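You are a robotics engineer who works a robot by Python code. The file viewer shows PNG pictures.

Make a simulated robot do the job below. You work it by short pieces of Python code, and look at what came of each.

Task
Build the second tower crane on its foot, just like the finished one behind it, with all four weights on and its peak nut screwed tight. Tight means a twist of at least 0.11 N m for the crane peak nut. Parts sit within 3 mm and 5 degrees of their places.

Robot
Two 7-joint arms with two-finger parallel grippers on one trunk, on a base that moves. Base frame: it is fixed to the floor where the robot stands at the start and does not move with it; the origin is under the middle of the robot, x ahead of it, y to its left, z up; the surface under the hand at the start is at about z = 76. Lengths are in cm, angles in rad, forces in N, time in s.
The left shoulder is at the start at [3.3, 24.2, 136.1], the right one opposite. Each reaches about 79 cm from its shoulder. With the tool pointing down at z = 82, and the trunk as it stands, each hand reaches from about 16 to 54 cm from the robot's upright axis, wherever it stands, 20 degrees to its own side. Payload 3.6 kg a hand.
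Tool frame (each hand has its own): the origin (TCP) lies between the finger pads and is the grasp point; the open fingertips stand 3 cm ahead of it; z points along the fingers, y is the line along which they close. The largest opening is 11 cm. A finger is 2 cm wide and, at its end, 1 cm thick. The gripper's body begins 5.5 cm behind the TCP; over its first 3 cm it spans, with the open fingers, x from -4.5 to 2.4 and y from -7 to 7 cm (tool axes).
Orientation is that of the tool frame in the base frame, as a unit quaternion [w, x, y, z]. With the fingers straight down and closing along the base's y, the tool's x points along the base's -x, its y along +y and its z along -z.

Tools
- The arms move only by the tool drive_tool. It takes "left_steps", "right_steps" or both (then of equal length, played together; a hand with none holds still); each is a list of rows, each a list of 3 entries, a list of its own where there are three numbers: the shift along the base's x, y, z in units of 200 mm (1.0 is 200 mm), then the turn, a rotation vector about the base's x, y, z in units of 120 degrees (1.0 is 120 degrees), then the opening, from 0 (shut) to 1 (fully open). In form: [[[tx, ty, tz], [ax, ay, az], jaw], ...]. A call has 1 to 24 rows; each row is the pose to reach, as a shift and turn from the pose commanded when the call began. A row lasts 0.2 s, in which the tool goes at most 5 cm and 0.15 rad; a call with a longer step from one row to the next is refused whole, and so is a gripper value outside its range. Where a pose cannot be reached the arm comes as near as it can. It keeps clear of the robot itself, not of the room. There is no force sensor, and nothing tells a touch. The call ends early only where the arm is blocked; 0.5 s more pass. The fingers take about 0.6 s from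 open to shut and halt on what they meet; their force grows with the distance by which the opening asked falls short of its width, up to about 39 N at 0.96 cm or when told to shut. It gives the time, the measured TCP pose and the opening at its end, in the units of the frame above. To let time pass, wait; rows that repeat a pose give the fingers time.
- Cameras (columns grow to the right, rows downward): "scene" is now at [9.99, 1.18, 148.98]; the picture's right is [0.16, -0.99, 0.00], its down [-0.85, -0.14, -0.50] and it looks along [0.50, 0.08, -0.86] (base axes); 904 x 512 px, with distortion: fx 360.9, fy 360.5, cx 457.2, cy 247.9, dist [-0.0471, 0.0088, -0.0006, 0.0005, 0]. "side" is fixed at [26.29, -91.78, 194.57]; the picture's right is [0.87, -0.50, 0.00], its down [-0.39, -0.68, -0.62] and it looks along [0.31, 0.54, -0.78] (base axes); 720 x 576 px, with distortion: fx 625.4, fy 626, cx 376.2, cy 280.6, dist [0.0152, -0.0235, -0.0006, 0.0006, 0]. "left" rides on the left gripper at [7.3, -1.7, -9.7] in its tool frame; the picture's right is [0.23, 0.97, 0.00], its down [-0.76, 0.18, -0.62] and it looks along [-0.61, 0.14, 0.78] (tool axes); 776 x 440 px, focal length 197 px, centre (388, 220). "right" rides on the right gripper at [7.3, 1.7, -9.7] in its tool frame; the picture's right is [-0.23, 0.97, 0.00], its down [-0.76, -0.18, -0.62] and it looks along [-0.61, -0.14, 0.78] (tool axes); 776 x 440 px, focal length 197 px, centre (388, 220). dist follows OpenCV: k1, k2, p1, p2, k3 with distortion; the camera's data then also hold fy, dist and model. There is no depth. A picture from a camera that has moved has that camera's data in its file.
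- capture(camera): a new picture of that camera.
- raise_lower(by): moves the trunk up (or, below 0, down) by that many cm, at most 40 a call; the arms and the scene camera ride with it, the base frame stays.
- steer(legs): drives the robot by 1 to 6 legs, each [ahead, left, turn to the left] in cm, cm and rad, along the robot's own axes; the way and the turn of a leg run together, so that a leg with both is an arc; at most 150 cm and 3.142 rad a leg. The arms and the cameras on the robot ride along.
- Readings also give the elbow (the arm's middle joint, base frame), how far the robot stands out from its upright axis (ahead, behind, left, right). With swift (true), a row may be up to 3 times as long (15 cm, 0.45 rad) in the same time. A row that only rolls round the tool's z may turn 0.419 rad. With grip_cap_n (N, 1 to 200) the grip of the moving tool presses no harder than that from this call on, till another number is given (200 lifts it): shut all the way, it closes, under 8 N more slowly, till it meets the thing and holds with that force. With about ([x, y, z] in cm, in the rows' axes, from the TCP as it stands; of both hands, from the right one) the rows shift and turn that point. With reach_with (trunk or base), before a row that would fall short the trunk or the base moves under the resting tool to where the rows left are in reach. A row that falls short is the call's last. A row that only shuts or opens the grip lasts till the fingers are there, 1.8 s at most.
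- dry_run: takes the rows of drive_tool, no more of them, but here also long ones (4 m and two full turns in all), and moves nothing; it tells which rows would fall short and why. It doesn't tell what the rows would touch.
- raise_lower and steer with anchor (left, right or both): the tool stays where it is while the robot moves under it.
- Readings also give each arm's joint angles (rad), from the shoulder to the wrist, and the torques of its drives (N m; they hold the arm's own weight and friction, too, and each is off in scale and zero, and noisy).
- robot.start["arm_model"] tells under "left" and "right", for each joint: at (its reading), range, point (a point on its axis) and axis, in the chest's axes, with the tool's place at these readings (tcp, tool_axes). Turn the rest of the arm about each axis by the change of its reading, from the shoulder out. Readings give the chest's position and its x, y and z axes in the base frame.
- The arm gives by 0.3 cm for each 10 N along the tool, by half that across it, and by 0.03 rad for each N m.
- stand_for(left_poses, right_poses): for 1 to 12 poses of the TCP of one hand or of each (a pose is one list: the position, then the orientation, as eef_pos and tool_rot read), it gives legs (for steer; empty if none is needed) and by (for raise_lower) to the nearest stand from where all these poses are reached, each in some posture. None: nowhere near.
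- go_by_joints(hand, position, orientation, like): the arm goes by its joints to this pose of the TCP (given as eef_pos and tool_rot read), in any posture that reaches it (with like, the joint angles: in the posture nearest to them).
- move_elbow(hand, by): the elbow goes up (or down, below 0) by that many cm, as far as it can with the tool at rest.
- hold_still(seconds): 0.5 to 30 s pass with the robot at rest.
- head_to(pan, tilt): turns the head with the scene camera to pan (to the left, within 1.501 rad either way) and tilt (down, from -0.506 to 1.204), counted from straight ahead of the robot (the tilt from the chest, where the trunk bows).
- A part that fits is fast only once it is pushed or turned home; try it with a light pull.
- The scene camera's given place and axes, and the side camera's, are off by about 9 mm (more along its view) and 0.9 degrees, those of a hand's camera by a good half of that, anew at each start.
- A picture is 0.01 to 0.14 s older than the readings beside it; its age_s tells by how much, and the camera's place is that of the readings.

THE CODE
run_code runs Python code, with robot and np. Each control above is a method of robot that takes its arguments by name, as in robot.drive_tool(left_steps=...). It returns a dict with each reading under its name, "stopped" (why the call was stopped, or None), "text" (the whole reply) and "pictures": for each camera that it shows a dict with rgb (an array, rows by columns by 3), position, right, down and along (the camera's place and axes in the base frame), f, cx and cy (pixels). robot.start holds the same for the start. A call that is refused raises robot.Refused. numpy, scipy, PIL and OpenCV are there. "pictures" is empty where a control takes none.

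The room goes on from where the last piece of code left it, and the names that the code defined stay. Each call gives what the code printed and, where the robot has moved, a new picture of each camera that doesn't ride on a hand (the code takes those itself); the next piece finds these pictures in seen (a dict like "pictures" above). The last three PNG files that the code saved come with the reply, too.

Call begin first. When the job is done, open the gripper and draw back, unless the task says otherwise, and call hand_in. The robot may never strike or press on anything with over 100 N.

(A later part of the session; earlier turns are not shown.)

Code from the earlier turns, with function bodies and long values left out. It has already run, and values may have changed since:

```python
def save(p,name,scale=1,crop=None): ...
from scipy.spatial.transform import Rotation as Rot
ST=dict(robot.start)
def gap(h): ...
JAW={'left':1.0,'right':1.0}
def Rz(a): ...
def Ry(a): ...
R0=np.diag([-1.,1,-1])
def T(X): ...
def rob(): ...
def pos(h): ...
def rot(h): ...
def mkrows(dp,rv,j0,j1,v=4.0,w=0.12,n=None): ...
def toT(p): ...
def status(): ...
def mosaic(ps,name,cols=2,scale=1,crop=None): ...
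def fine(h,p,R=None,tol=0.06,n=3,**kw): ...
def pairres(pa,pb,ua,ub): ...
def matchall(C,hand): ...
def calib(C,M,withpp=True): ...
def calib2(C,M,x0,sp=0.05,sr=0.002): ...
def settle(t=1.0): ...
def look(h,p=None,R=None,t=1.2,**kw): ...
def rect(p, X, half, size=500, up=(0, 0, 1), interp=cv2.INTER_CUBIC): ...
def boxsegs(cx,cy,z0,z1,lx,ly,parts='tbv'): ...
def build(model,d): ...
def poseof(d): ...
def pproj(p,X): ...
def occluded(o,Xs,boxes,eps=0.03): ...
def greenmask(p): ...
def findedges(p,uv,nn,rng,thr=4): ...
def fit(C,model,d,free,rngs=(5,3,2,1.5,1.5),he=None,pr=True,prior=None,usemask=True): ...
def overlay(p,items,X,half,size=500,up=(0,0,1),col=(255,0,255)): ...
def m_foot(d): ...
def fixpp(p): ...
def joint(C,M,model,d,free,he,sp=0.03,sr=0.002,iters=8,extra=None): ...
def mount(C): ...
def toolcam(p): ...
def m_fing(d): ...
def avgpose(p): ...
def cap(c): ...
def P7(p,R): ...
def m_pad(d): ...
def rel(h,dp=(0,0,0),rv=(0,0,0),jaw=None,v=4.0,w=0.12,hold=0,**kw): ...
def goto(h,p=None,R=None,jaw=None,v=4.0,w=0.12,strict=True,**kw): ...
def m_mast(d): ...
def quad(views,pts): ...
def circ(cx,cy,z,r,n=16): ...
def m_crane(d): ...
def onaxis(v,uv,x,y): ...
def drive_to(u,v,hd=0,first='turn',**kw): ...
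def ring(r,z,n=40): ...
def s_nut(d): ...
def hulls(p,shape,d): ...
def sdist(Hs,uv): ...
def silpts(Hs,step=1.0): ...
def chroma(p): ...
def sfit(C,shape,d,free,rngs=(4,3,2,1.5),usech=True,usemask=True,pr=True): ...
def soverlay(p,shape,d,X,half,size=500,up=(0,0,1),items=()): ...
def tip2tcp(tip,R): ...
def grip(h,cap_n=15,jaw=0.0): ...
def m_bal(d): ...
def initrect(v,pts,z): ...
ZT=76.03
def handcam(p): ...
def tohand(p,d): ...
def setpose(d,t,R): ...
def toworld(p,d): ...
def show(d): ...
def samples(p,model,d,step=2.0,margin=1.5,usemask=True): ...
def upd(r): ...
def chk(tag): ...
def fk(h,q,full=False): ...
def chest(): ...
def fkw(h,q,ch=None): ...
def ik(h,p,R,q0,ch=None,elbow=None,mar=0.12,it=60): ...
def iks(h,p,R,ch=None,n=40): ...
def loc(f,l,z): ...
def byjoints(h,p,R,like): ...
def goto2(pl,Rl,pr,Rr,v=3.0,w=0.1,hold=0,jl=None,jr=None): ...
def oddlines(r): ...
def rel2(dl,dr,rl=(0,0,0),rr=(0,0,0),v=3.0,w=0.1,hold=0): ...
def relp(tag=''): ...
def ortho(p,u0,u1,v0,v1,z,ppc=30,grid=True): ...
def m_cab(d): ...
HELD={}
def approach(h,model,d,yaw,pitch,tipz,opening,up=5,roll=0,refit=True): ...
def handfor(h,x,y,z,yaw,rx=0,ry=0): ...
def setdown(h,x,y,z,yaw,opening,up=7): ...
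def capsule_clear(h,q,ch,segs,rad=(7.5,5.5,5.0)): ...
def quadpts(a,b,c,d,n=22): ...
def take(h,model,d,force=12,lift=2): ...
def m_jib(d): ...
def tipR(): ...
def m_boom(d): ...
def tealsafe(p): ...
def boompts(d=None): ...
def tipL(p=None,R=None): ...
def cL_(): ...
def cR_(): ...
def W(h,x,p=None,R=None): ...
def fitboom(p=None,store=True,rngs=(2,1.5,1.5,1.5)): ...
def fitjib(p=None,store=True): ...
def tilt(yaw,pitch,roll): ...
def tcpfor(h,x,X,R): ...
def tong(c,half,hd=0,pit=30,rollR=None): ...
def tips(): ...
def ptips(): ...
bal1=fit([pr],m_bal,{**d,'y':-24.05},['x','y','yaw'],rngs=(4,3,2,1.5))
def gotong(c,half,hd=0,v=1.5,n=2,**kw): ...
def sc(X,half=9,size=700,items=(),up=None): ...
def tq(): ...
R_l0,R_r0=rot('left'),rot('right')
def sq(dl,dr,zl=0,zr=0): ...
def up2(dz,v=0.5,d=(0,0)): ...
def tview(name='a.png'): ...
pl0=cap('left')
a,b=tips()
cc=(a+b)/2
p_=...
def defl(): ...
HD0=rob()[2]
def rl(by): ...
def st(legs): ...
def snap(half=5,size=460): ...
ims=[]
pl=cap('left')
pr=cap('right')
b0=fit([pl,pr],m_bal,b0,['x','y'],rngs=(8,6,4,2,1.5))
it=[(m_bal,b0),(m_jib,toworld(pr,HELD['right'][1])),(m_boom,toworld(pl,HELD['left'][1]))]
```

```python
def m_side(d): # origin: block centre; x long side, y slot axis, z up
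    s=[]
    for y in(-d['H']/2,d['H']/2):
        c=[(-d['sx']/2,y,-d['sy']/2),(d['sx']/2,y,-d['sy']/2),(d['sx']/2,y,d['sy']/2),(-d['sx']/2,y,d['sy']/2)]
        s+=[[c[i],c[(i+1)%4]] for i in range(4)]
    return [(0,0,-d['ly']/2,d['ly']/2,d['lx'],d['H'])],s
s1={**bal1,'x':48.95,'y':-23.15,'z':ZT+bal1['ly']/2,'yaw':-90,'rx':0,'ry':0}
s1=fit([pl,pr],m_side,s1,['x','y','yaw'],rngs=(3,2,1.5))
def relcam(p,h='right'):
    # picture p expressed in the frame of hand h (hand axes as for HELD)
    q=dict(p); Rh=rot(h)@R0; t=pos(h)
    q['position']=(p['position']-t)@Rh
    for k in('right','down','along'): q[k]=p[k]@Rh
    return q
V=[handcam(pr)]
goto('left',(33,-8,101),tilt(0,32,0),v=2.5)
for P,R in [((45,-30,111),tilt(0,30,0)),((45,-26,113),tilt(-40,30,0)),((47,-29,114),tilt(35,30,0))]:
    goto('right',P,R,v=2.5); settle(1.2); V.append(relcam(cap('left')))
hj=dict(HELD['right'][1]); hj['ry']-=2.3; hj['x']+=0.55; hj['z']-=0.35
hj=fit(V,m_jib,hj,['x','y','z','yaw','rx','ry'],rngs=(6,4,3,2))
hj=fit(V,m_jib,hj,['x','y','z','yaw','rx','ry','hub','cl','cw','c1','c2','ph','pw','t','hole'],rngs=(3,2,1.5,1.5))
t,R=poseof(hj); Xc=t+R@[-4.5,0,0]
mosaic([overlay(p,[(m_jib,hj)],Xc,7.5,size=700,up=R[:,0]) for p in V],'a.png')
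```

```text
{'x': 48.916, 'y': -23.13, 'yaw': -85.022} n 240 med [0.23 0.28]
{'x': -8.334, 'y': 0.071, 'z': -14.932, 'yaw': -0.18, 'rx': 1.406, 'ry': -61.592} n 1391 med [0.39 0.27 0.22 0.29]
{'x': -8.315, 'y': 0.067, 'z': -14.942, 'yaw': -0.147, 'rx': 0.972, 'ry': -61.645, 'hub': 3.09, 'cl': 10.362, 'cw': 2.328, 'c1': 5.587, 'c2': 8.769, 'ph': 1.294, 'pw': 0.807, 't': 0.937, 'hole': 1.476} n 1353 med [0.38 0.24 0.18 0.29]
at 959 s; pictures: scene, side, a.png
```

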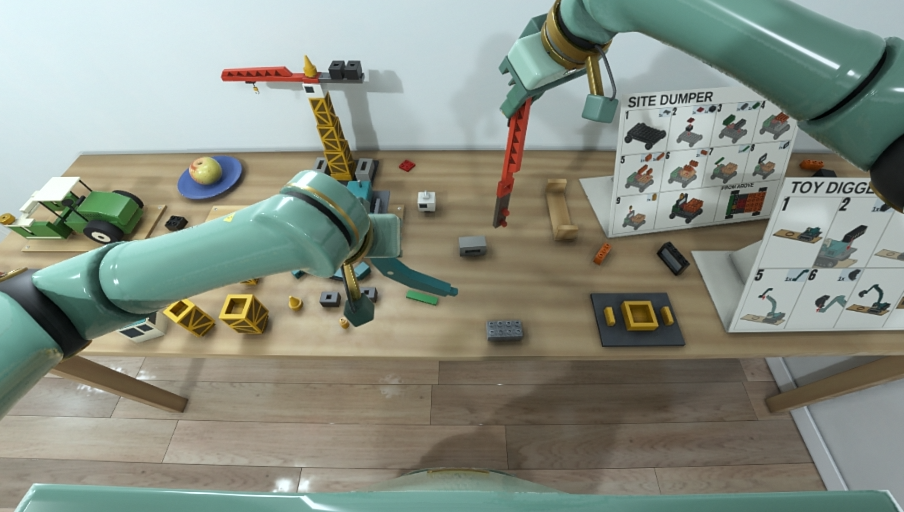

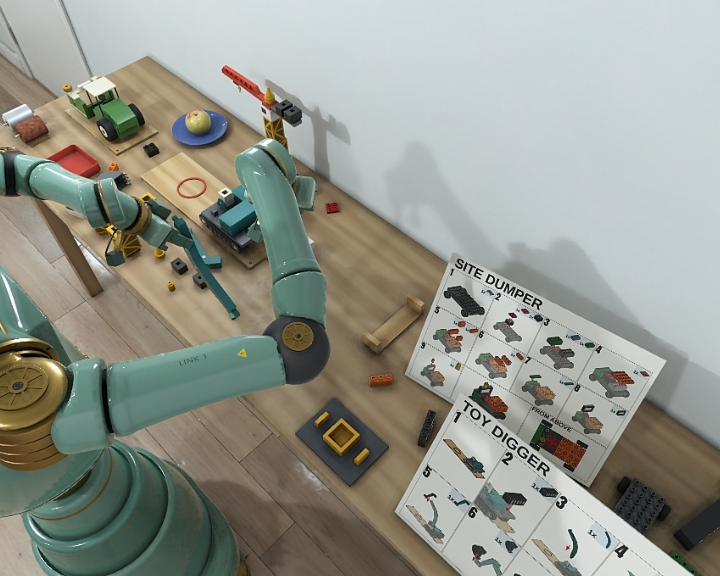

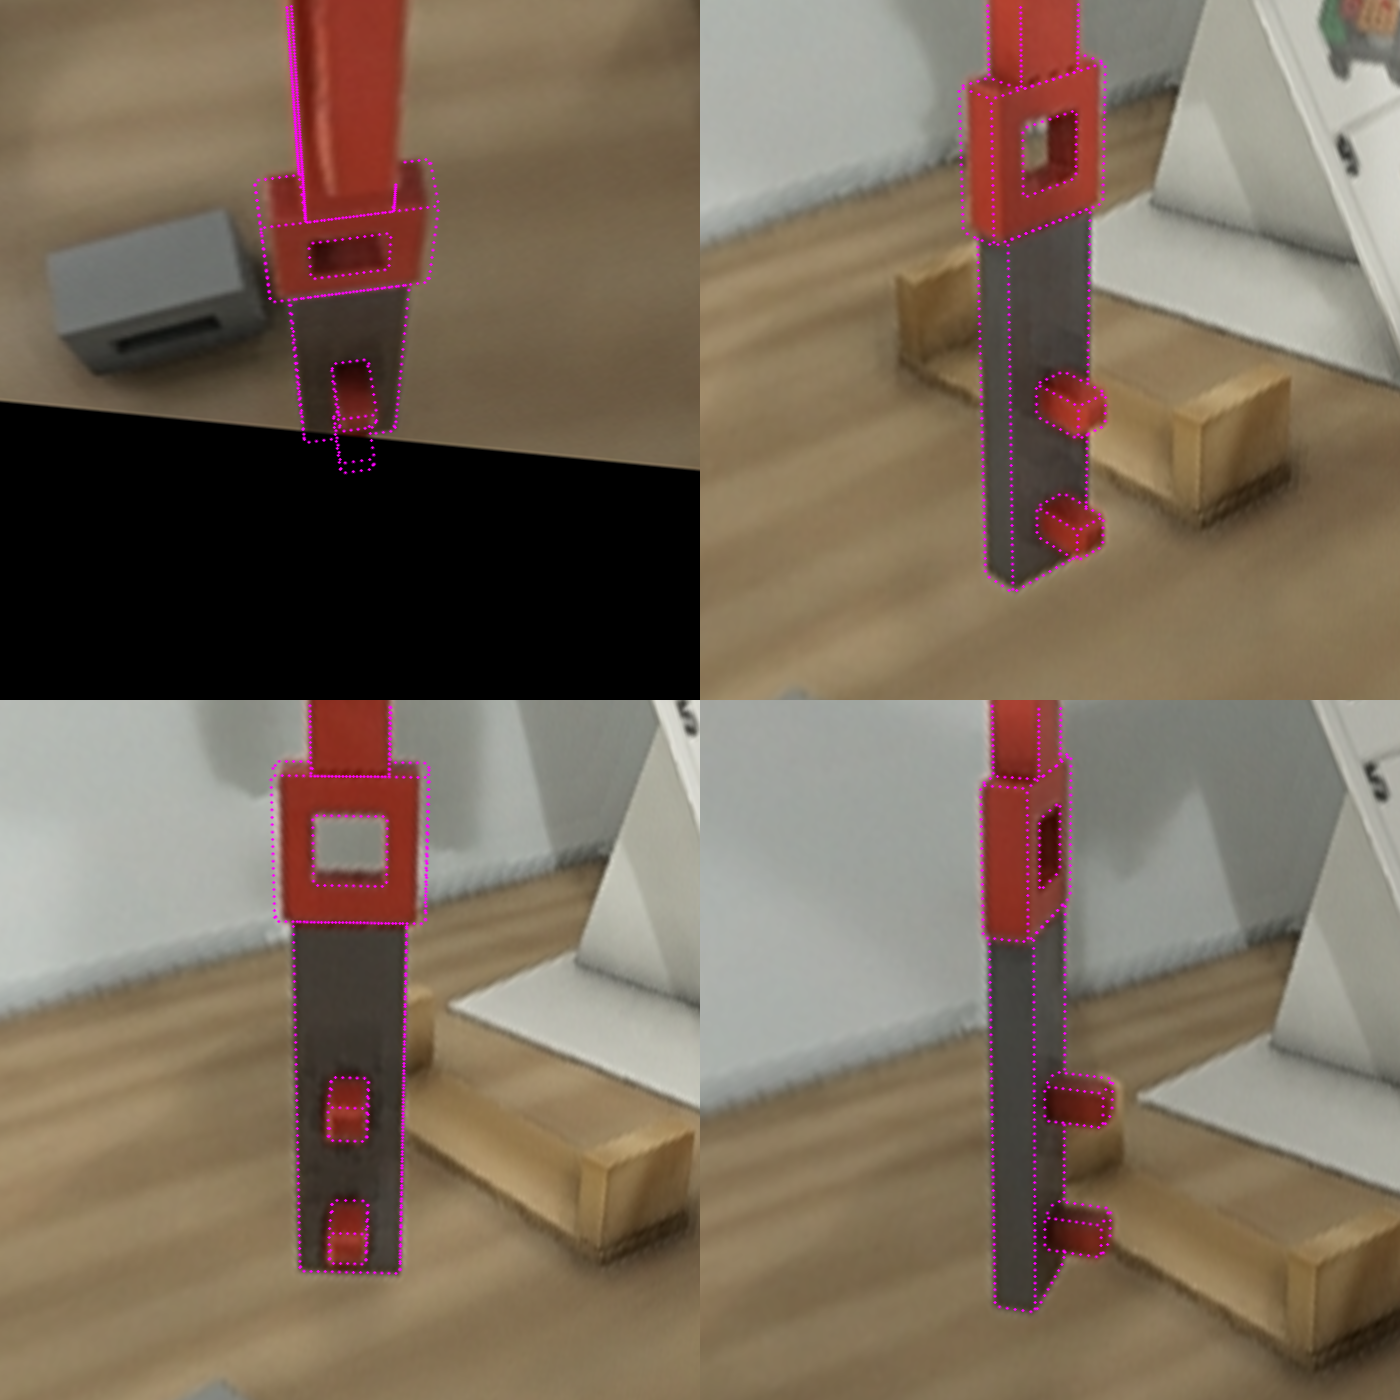

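```python
def m_jib(d): # origin: centre of the hub's top; +x toward the long tip
    t=d['t'];hb=d['hub']
    bx=[(0,0,-t,0,hb,d.get('hw',2.75)),(-(hb/2+d['cl'])/2,0,-t,0,d['cl']-hb/2,d['cw']),((hb/2+d['L'])/2,0,-t,0,d['L']-hb/2,d['bw']),(11.8,0,0,1.6,13,1.1,'')]
    for k in('c1','c2'): bx.append((-d[k],0,0,d['ph'],d['pw'],d['pw']))
    return bx,boxsegs(0,0,0,0,d['hole'],d['hole'],'t')
hj['hw']=2.75
hj=fit(V,m_jib,hj,['x','y','z','yaw','rx','ry','hub','hw','cl','cw','c1','c2','ph','pw','t','hole'],rngs=(2,1.5,1.5))
HELD['right']=(m_jib,hj)
def hookpose(X,hd,tau=0):
    f=Rz(hd)@[1,0,0]; u=np.array([0,0,1.]); a=np.radians(tau)
    x=u*np.cos(a)+f*np.sin(a); z=-f*np.cos(a)+u*np.sin(a); Rw=np.c_[x,np.cross(z,x),z]
    d=HELD['right'][1]; t,R=poseof(d); Rh=Rw@R.T
    return np.array(X,float)-Rh@(t+R@[-d['c2'],0,0]),Rh@R0
def pegroot():
    d=HELD['right'][1]; t,R=poseof(d); return W('right',t+R@[-d['c2'],0,0])
goto('left',(31,-2,101),None,v=2.5); goto('right',(44,-26,112),tilt(0,30,0),v=2.5)
drive_to(-1,-20,0); settle(1.0)
pl=cap('left'); s1=fit([pl],m_side,s1,['x','y','yaw'],rngs=(4,3,2,1.5))
hd=s1['yaw']+90; fw=Rz(hd)@[1,0,0]; F=np.array([s1['x'],s1['y'],s1['z']])+fw*1.3
goto('right',*hookpose(F+fw*2.2+[0,0,6],hd),v=2.5); goto('right',*hookpose(F+fw*2.2+[0,0,1],hd),v=1.5); settle(0.6); fine('right',*hookpose(F+fw*2.2+[0,0,0.5],hd),v=0.5); settle(1.0)
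print(pegroot()-F); pl=cap('left'); pr=cap('right'); wj=toworld(pr,hj)
it=[(m_side,s1),(m_jib,wj)]
mosaic([overlay(pl,it,F+[0,0,2],6,size=700),sc(F)],'a.png'); status()
```

```text
{'x': -8.317, 'y': 0.068, 'z': -14.938, 'yaw': -0.151, 'rx': 0.436, 'ry': -61.66, 'hub': 3.121, 'hw': 2.706, 'cl': 10.366, 'cw': 2.319, 'c1': 5.585, 'c2': 8.769, 'ph': 1.302, 'pw': 0.811, 't': 0.948, 'hole': 1.472} n 1399 med [0.33 0.23 0.2  0.24]
robot at [ -1.125 -20.371  -0.499]
{'x': 48.876, 'y': -23.179, 'yaw': -85.054} n 137 med [0.2]
[2.115 0.402 0.57 ]
t 969.8 robot [ -1.147 -20.375  -0.499] chest [  1.691 -20.291 128.   ] travel [-39.4, 36.9]
left [ 38.957  -2.311 100.95 ] z [ 0.528  0.002 -0.85 ] y [0.001 1.    0.003] gap 2.93 elbow [ 21.093  25.246 112.64 ] q [0.862, 0.838, -1.159, 2.368, 1.19, -2.016, 1.972]
right [ 52.48  -22.926 104.15 ] z [ 0.475  0.043 -0.879] y [-0.076  0.997  0.007] gap 1.53 elbow [ 33.573 -50.701 121.1  ] q [1.414, 0.288, -1.497, 1.614, 1.398, -1.707, 1.787]
at 970 s; pictures: scene, side, a.png
```

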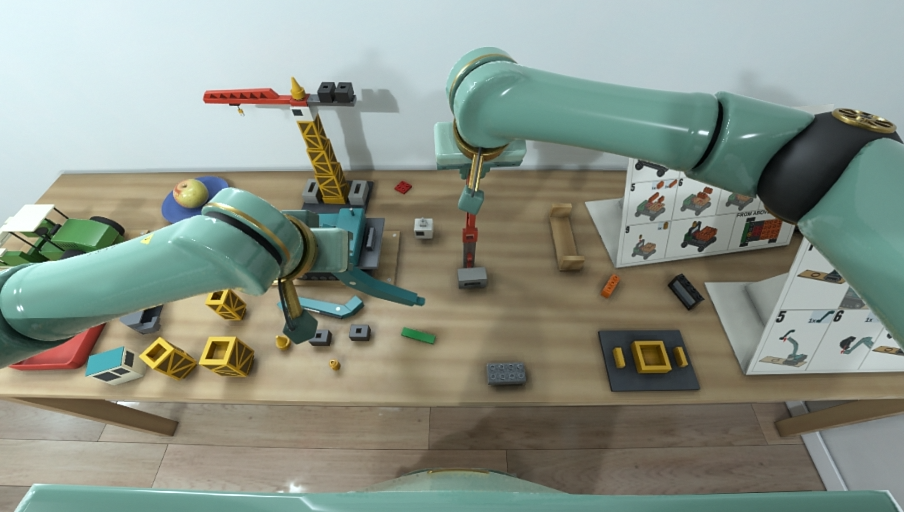

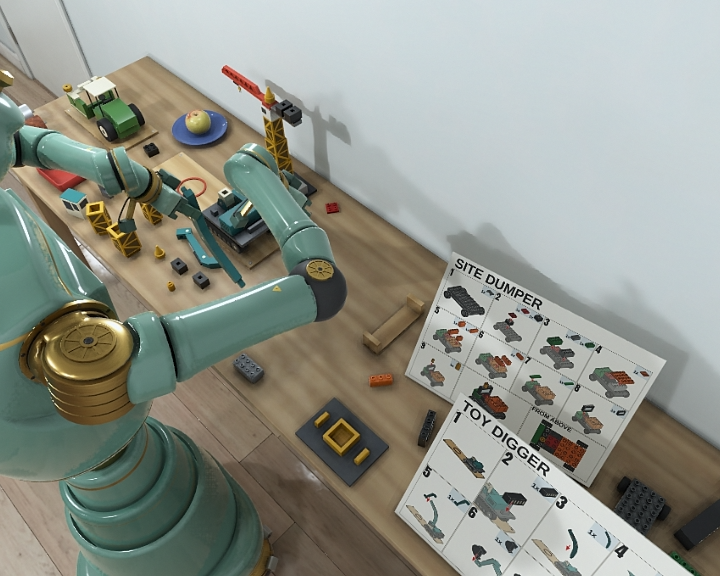

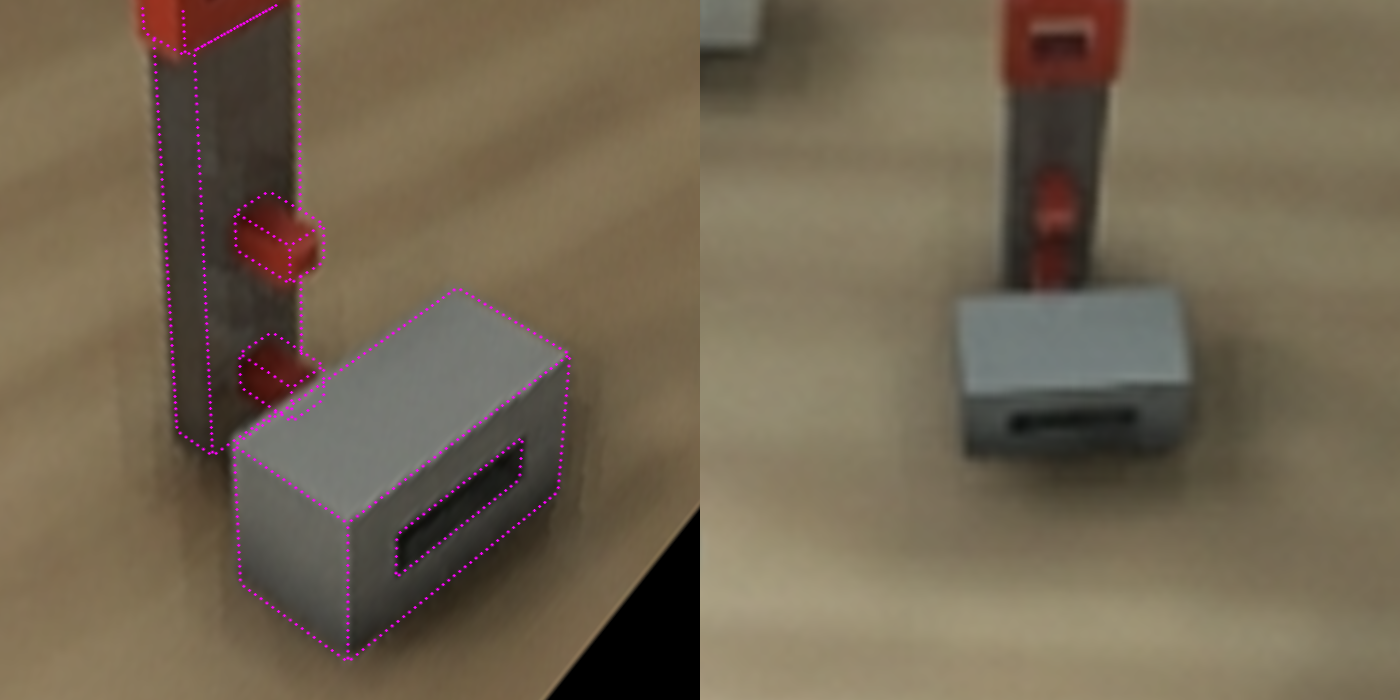

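```python
def pegto(X,v=0.4,n=2,tol=0.05):
    for i in range(n):
        e=np.array(X)-pegroot()
        if abs(e).max()<tol: break
        rel('right',e,v=v); settle(0.6)
    print('peg err',pegroot()-X)
pegto(F+fw*1.8+[0,0,0.02])
rel('right',-fw*1.6,v=0.25); settle(0.8); print(pegroot()-F)
pl=cap('left'); s2=fit([pl],m_side,s1,['x','y','yaw'],rngs=(4,3,2,1.5))
mosaic([overlay(pl,[(m_side,s1)],F+[0,0,2],6,size=700),sc(F)],'a.png')
```

```text
peg err [0.138 0.053 0.109]
[ 0.648  0.077 -0.03 ]
{'x': 48.93, 'y': -23.228, 'yaw': -85.047} n 140 med [0.18]
at 975 s; pictures: scene, side, a.png
```

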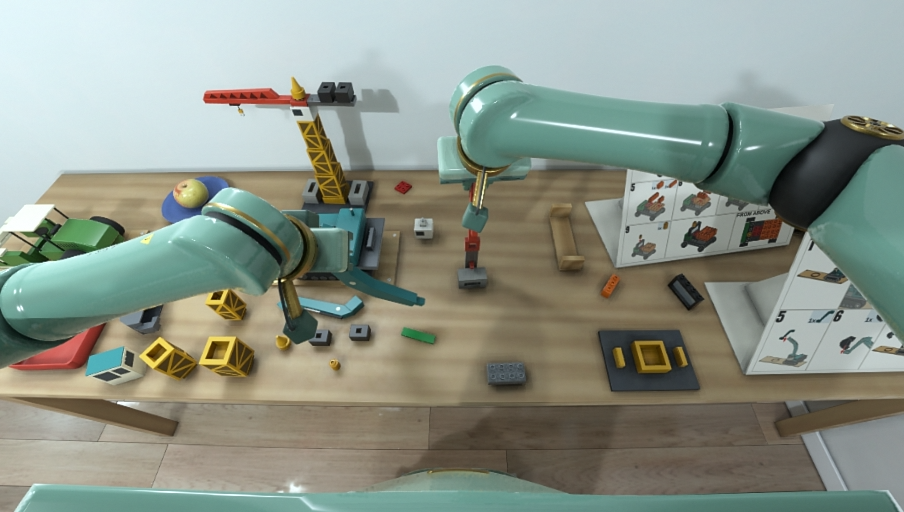

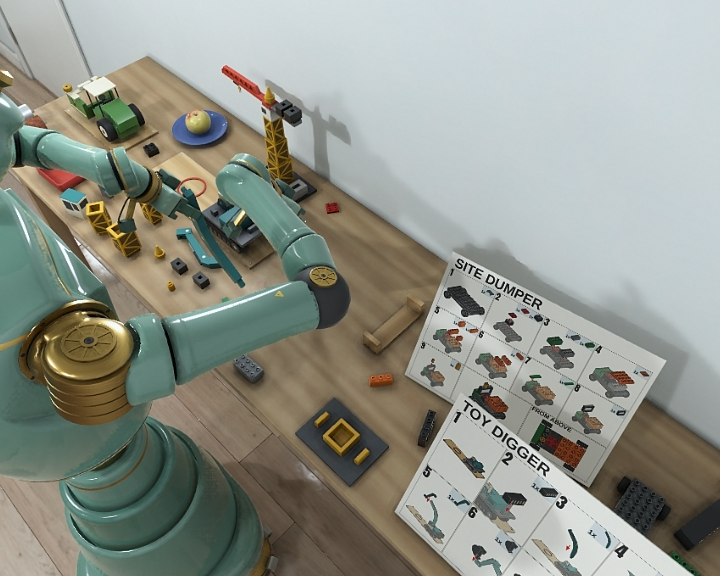

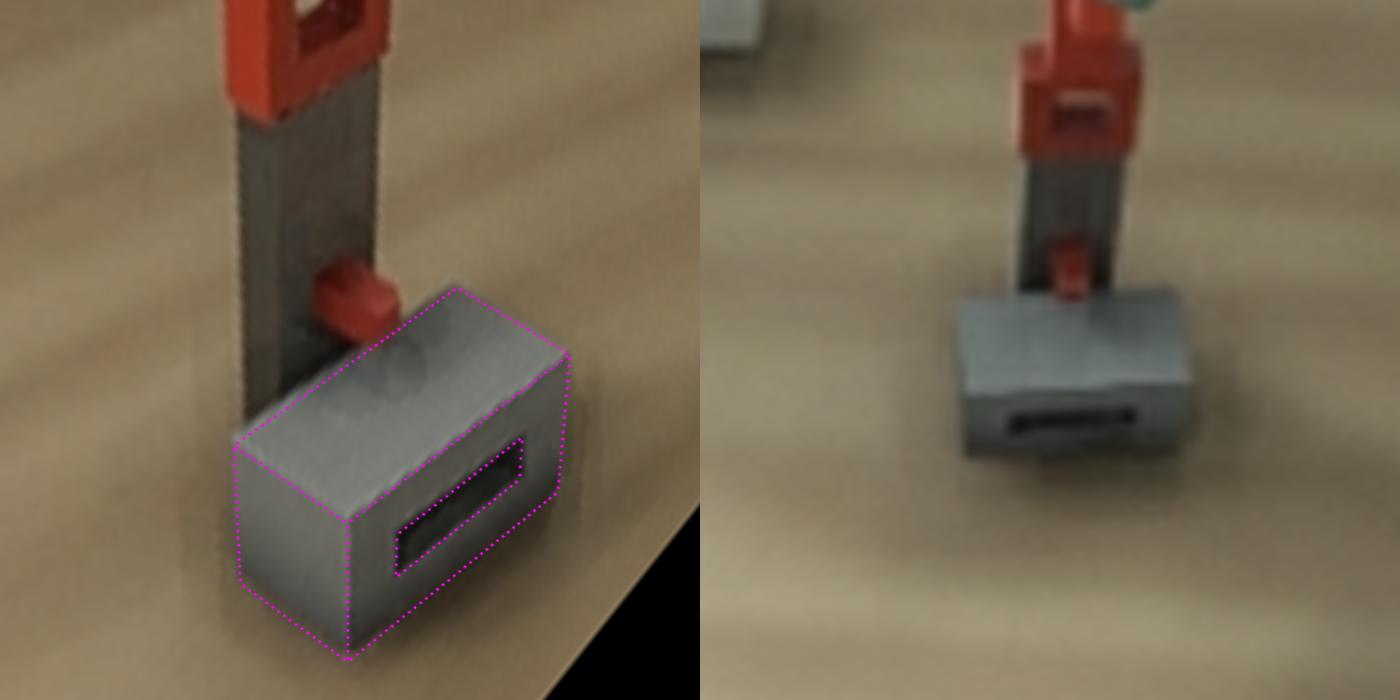

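```python
rel('right',-fw*1.2+[0,0,0.08],v=0.25); settle(0.8); print(pegroot()-F)
pl=cap('left'); s2=fit([pl],m_side,{**s1,'x':s1['x']-0.4},['x','y','yaw'],rngs=(4,3,2,1.5)); ims=[rect(pl,F+[-1,0,2],6,600)]
def hookmove(X,hd,tau,n=6,hold=0):
    # move the peg root straight to X while turning to tilt tau (rows built about the peg)
    p1,R1=hookpose(X,hd,tau); R_=rot('right'); rv=Rot.from_matrix(R1@R_.T).as_rotvec(); X0=pegroot(); lever=X0-pos('right')
    rows=[]
    for i in range(1,n+1):
        s=i/n; dp=(X0+(np.array(X)-X0)*s-Rot.from_rotvec(rv*s).apply(lever))-pos('right')
        rows+=mkrows(dp,rv*s,0,JAW['right'],n=1)
    r=upd(robot.drive_tool(right_steps=rows+[rows[-1]]*hold)); odd=oddlines(r)
    if odd or r['stopped']: print('>>',odd,r['stopped'])
    settle(0.8); print('peg',pegroot(),'gap',gap('right')); return not odd
X1=pegroot(); hookmove(X1-fw*0.8+[0,0,0.7],hd,10,n=12); pl=cap('left'); ims.append(rect(pl,F+[-1,0,2],6,600))
mosaic(ims,'a.png')
```

```text
[-1.008 -0.064  0.04 ]
{'x': 48.35, 'y': -23.24, 'yaw': -85.282} n 107 med [0.21]
peg [ 48.334 -23.166  78.306] gap 1.53
at 981 s; pictures: scene, side, a.png
```

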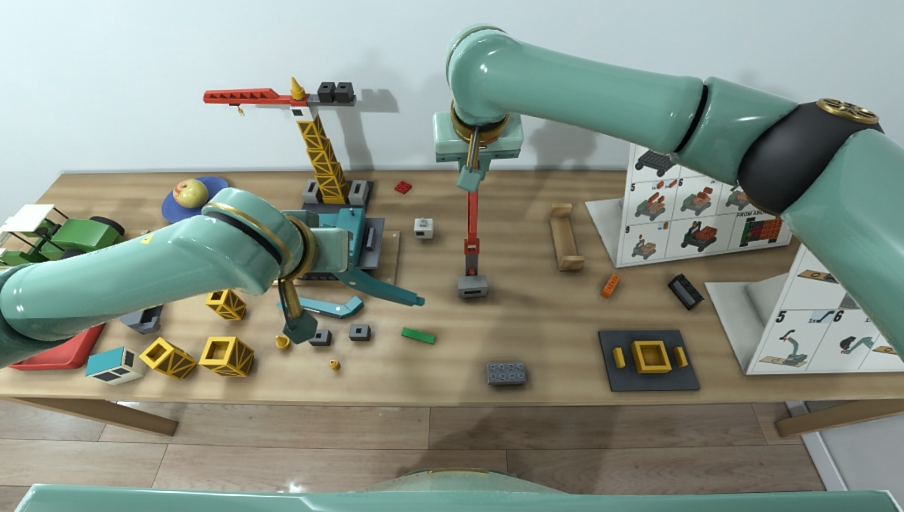

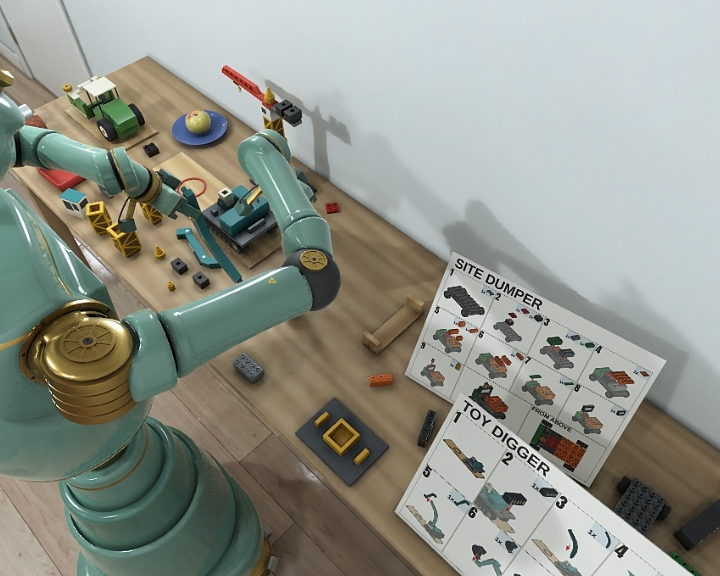

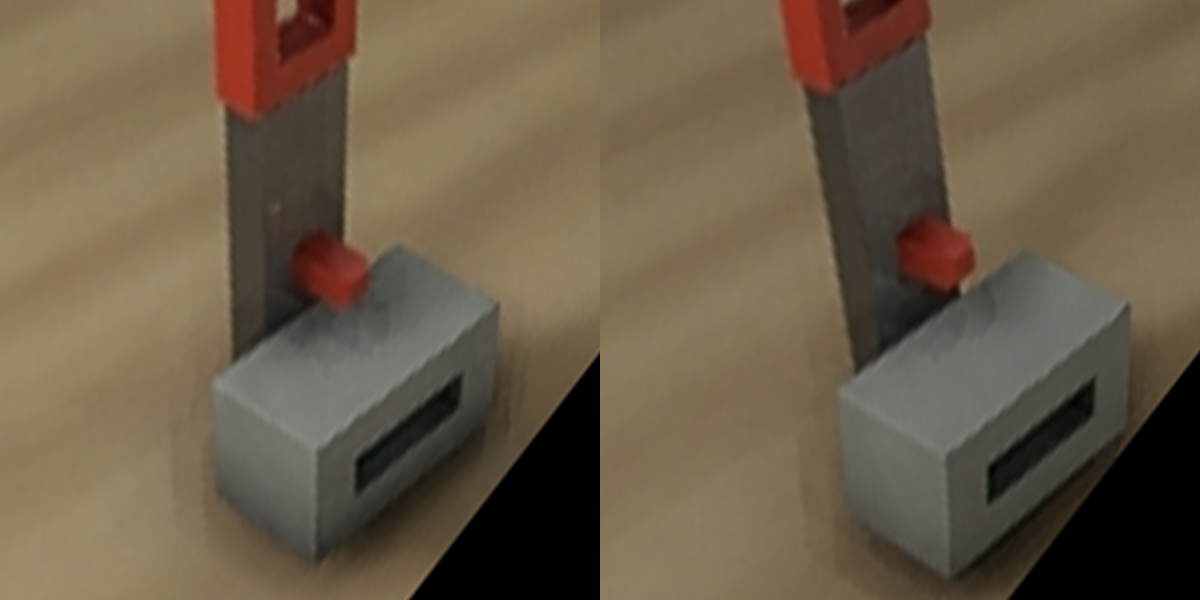

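```python
hookmove([44,-23.5,78.9],hd,25,n=14); ims=[rect(cap('left'),pegroot(),6,600)]
goto('left',pos('left')+[-3,5,0],None,v=2)
hookmove([39,-24,79.3],hd,42,n=14); pl=cap('left'); pr=cap('right')
hj2=fit([handcam(pr),relcam(pl)],m_jib,HELD['right'][1],['x','z','ry'],rngs=(6,4,3,2,1.5))
ims+=[sc(pegroot(),size=600)]; mosaic(ims,'a.png'); save(pr,'b.png'); status()
```

```text
peg [ 44.088 -23.586  78.95 ] gap 1.53
>> ['right hand out of reach, approached as far as the arm can: row 11 (row 11: the arm is stretched; short by 0.6 cm and 0.035 rad)'] None
peg [ 40.511 -23.999  79.117] gap 1.53
{'x': -8.314, 'z': -15.042, 'ry': -61.671} n 678 med [0.24 0.23]
t 989.5 robot [ -1.147 -20.375  -0.499] chest [  1.715 -20.215 127.95 ] travel [-39.4, 36.9]
left [ 36.062   2.621 100.84 ] z [ 0.529  0.001 -0.849] y [0.    1.    0.001] gap 2.93 elbow [ 16.343  29.992 115.31 ] q [0.784, 1.065, -1.117, 2.498, 1.126, -1.857, 1.888]
right [ 56.101 -22.61   99.71 ] z [-0.145 -0.021 -0.989] y [-0.083  0.996 -0.009] gap 1.53 elbow [ 31.963 -32.265 123.23 ] q [1.463, -0.316, -1.299, 0.155, 1.885, -1.929, 1.0]
at 989 s; pictures: scene, side, a.png, b.png
```

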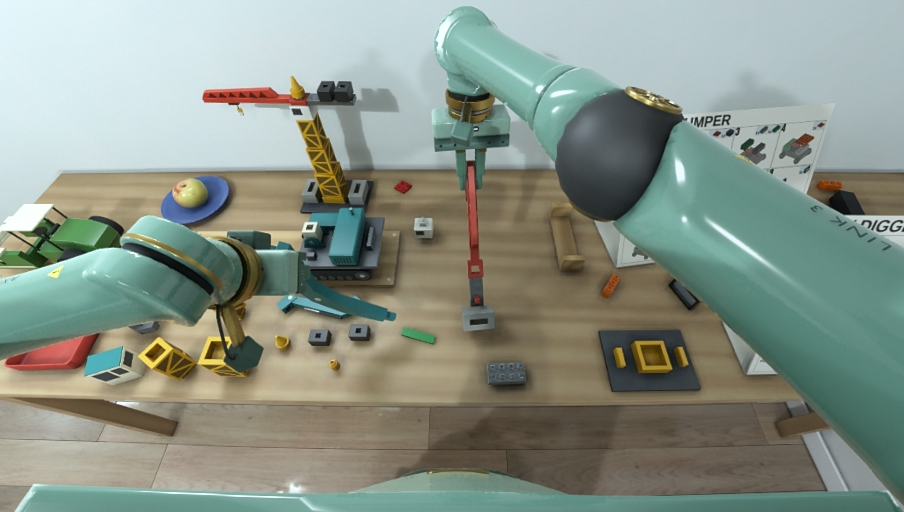

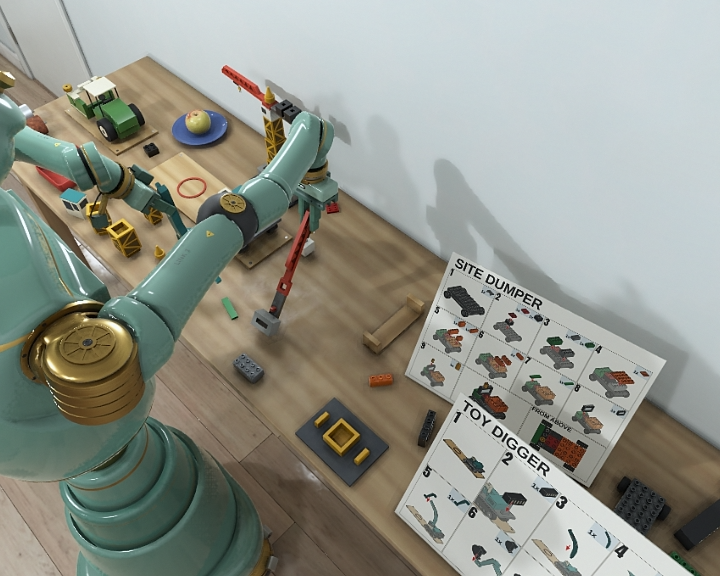

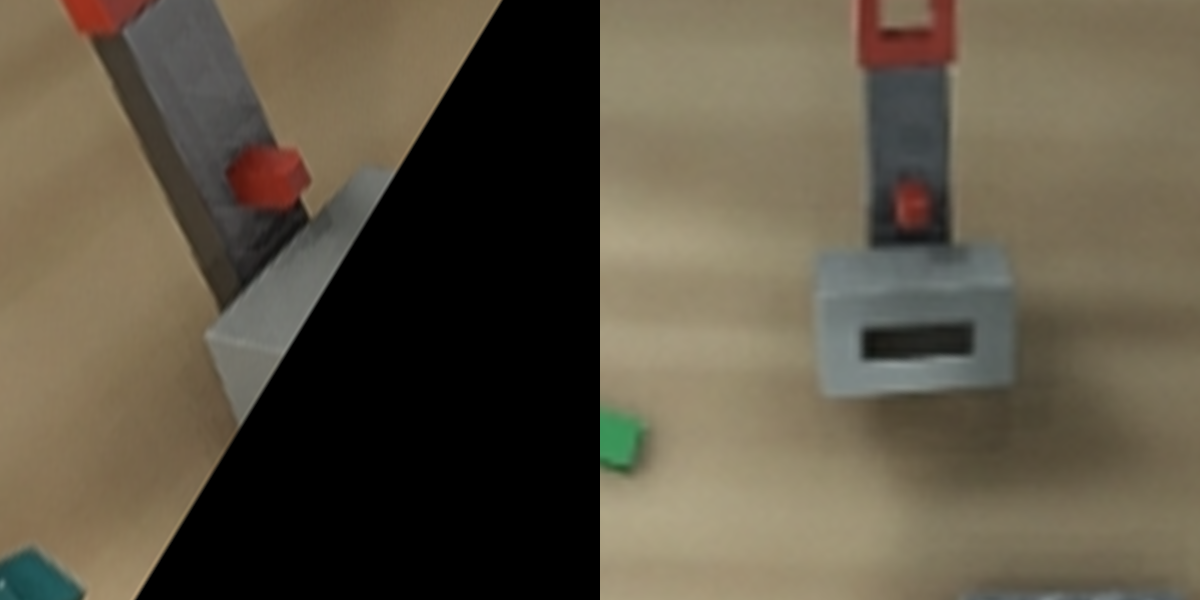

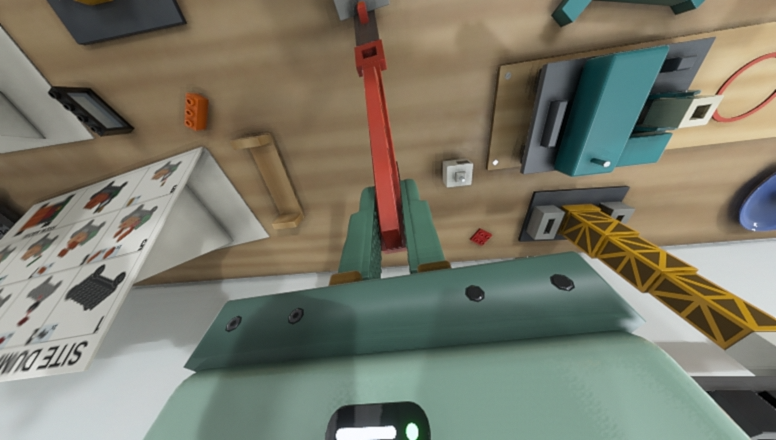

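```python
hookmove([36,-23,80.5],hd,35,n=10)
def rl(by,**kw):
    r=upd(robot.raise_lower(by=by,**kw)); odd=oddlines(r)
    if odd or r['stopped']: print('>>',odd,r['stopped'])
    settle(0.5); print('peg',pegroot(),gap('left'),gap('right'),'elb',T(ST['right_elbow']),'chest',T(ST['chest position'])); return r
def st(legs):
    r=upd(robot.steer(legs=legs)); odd=oddlines(r)
    if odd or r['stopped']: print('>>',odd,r['stopped'])
    settle(0.5); print('peg',pegroot(),gap('left'),gap('right'),'elb',T(ST['right_elbow']),rob()); return r
ims=[sc(pegroot(),7,400)]
rl(4); ims.append(sc(pegroot(),7,400))
mosaic(ims,'a.png',cols=3)
```

```text
peg [ 35.853 -22.939  80.608] gap 1.53
peg [ 35.871 -22.931  84.523] 2.95 1.53 elb [ 33.221 -42.448 125.44 ] chest [  0.9   -20.143 132.02 ]
at 994 s; pictures: scene, side, a.png
```

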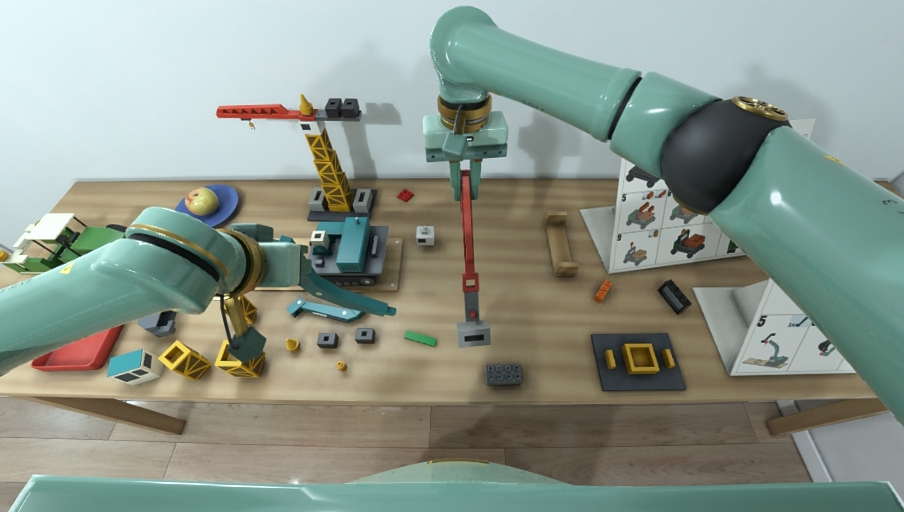

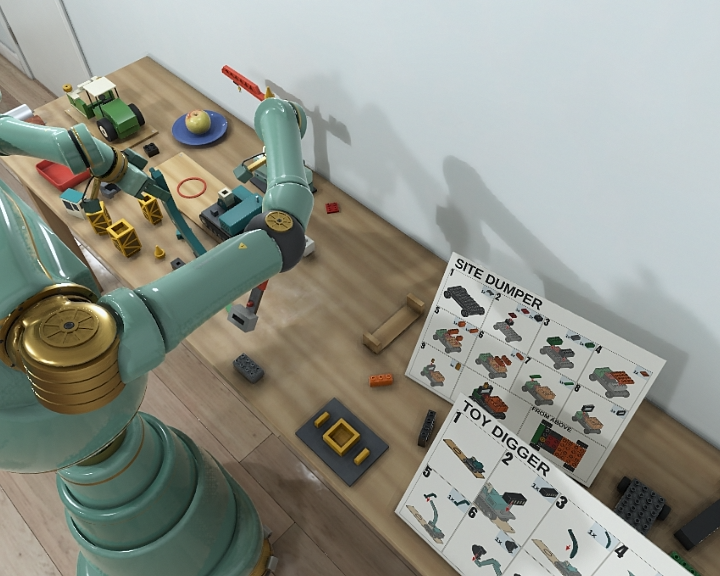

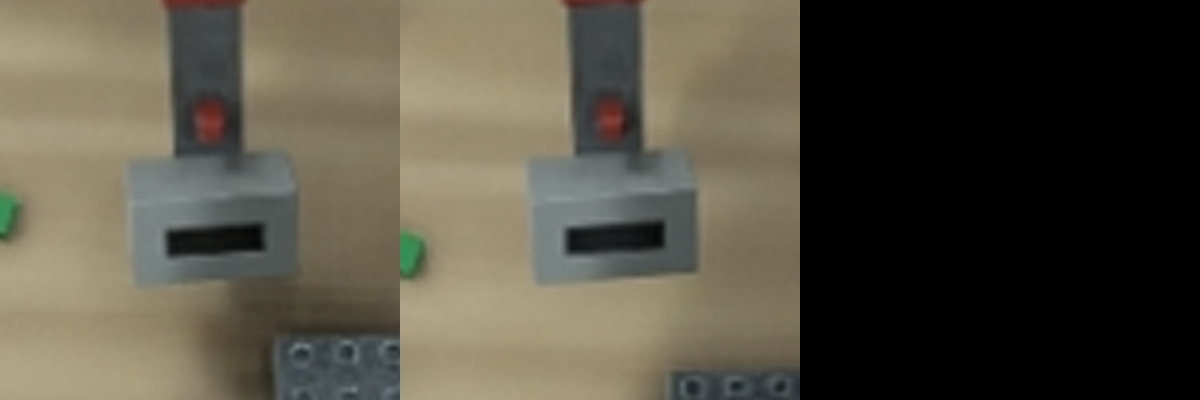

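```python
st([[0,-6,0],[0,0,-0.12]]); ims.append(sc(pegroot(),7,400))
st([[0,0,0.12],[0,6,0]]); ims.append(sc(pegroot(),7,400))
mosaic(ims,'a.png',cols=4); pr=cap('right'); hj2=fit([handcam(pr)],m_jib,HELD['right'][1],['x','z','ry'],rngs=(4,3,2,1.5))
```

```text
peg [ 35.2   -33.551  84.535] 2.95 1.53 elb [ 30.394 -52.208 125.01 ] [ -0.984 -26.375  -7.145]
peg [ 35.828 -23.174  84.542] 2.95 1.53 elb [ 33.231 -42.859 125.13 ] [ -1.057 -20.319  -0.442]
{'x': -8.286, 'z': -14.908, 'ry': -62.683} n 345 med [0.21]
at 999 s; pictures: scene, side, a.png
```

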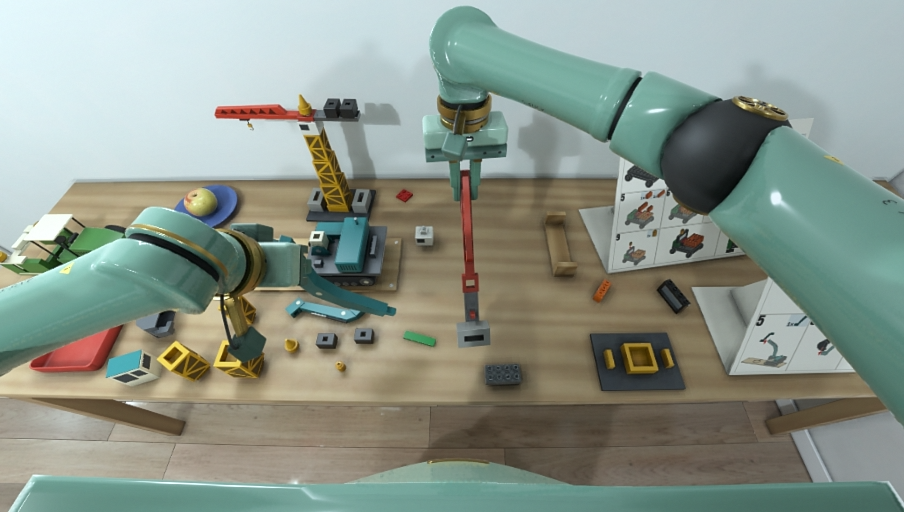

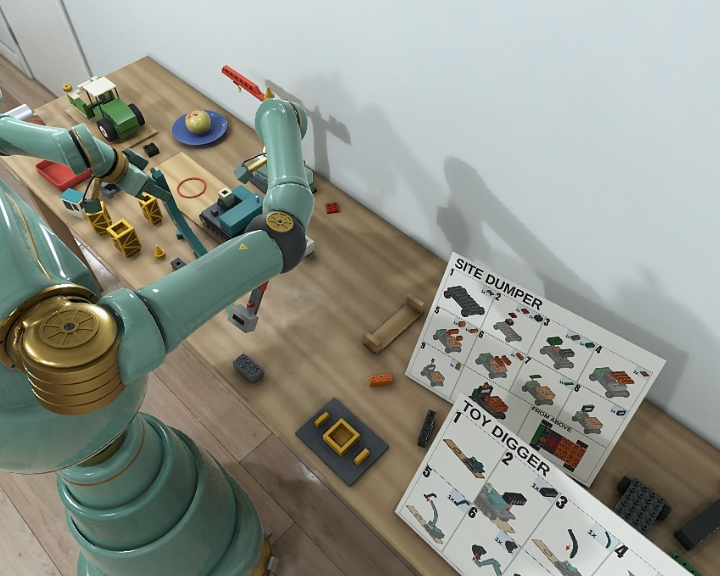

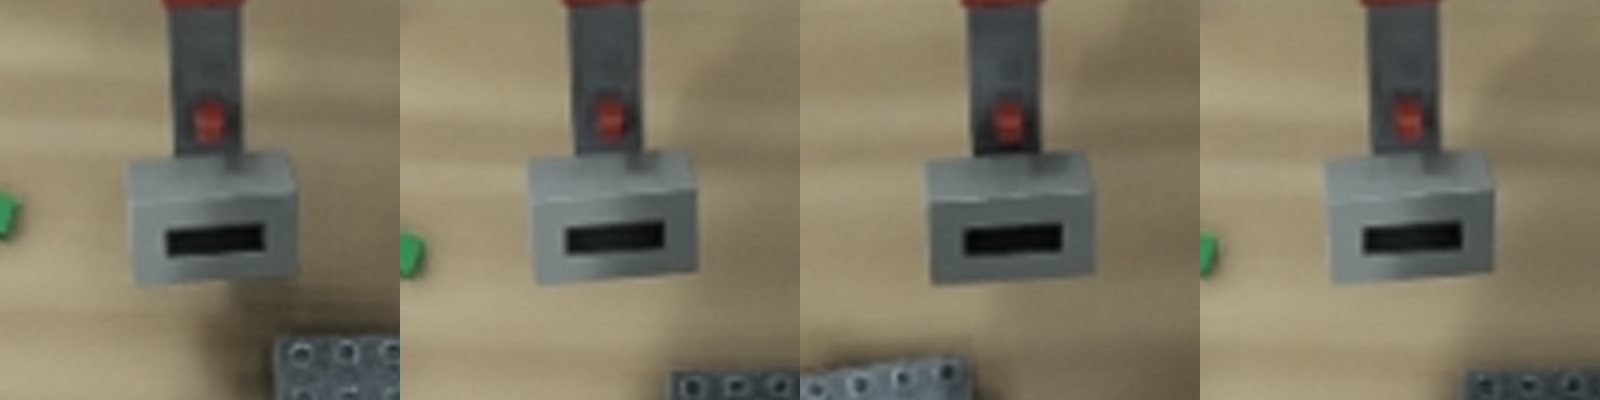

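```python
rl(-4)
pl=cap('left'); pr=cap('right'); hj2=fit([handcam(pr),relcam(pl)],m_jib,hj2,['x','y','z','ry','yaw'],rngs=(3,2,1.5)); HELD['right']=(m_jib,hj2); print(pegroot())
hookmove([44,-20,80.3],0,22,n=14); hookmove([50,-16,79.8],0,12,n=12); hookmove([51.8,-14,78.6],0,8,n=8)
pl=cap('left'); pr=cap('right'); wj=toworld(pr,hj2)
mosaic([overlay(pl,[(m_jib,wj)],pegroot()+[0,0,2],6,size=700),sc(pegroot())],'a.png'); status()
```

```text
peg [ 36.046 -23.042  80.532] 2.95 1.53 elb [ 34.307 -43.24  121.22 ] chest [  1.859 -20.29  127.96 ]
{'x': -8.344, 'y': 0.06, 'z': -15.002, 'ry': -61.814, 'yaw': -0.213} n 682 med [0.31 0.23]
[ 36.031 -23.041  80.458]
peg [ 43.854 -20.112  80.246] gap 1.53
peg [ 49.891 -15.929  79.809] gap 1.53
peg [ 51.823 -14.109  78.634] gap 1.53
t 1011.1 robot [ -1.057 -20.319  -0.442] chest [  1.852 -20.278 127.96 ] travel [-39.4, 37.0]
left [ 36.247   2.543 100.88 ] z [ 0.529 -0.002 -0.849] y [ 0.004  1.    -0.   ] gap 2.95 elbow [ 14.563  28.205 111.65 ] q [0.545, 0.988, -0.85, 2.496, 1.138, -1.957, 1.803]
right [ 55.677 -14.146 104.28 ] z [ 0.346 -0.005 -0.938] y [ 0.006  1.    -0.003] gap 1.53 elbow [ 33.514 -38.344 123.   ] q [1.473, -0.112, -1.484, 1.018, 1.566, -1.705, 1.662]
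at 1011 s; pictures: scene, side, a.png
```

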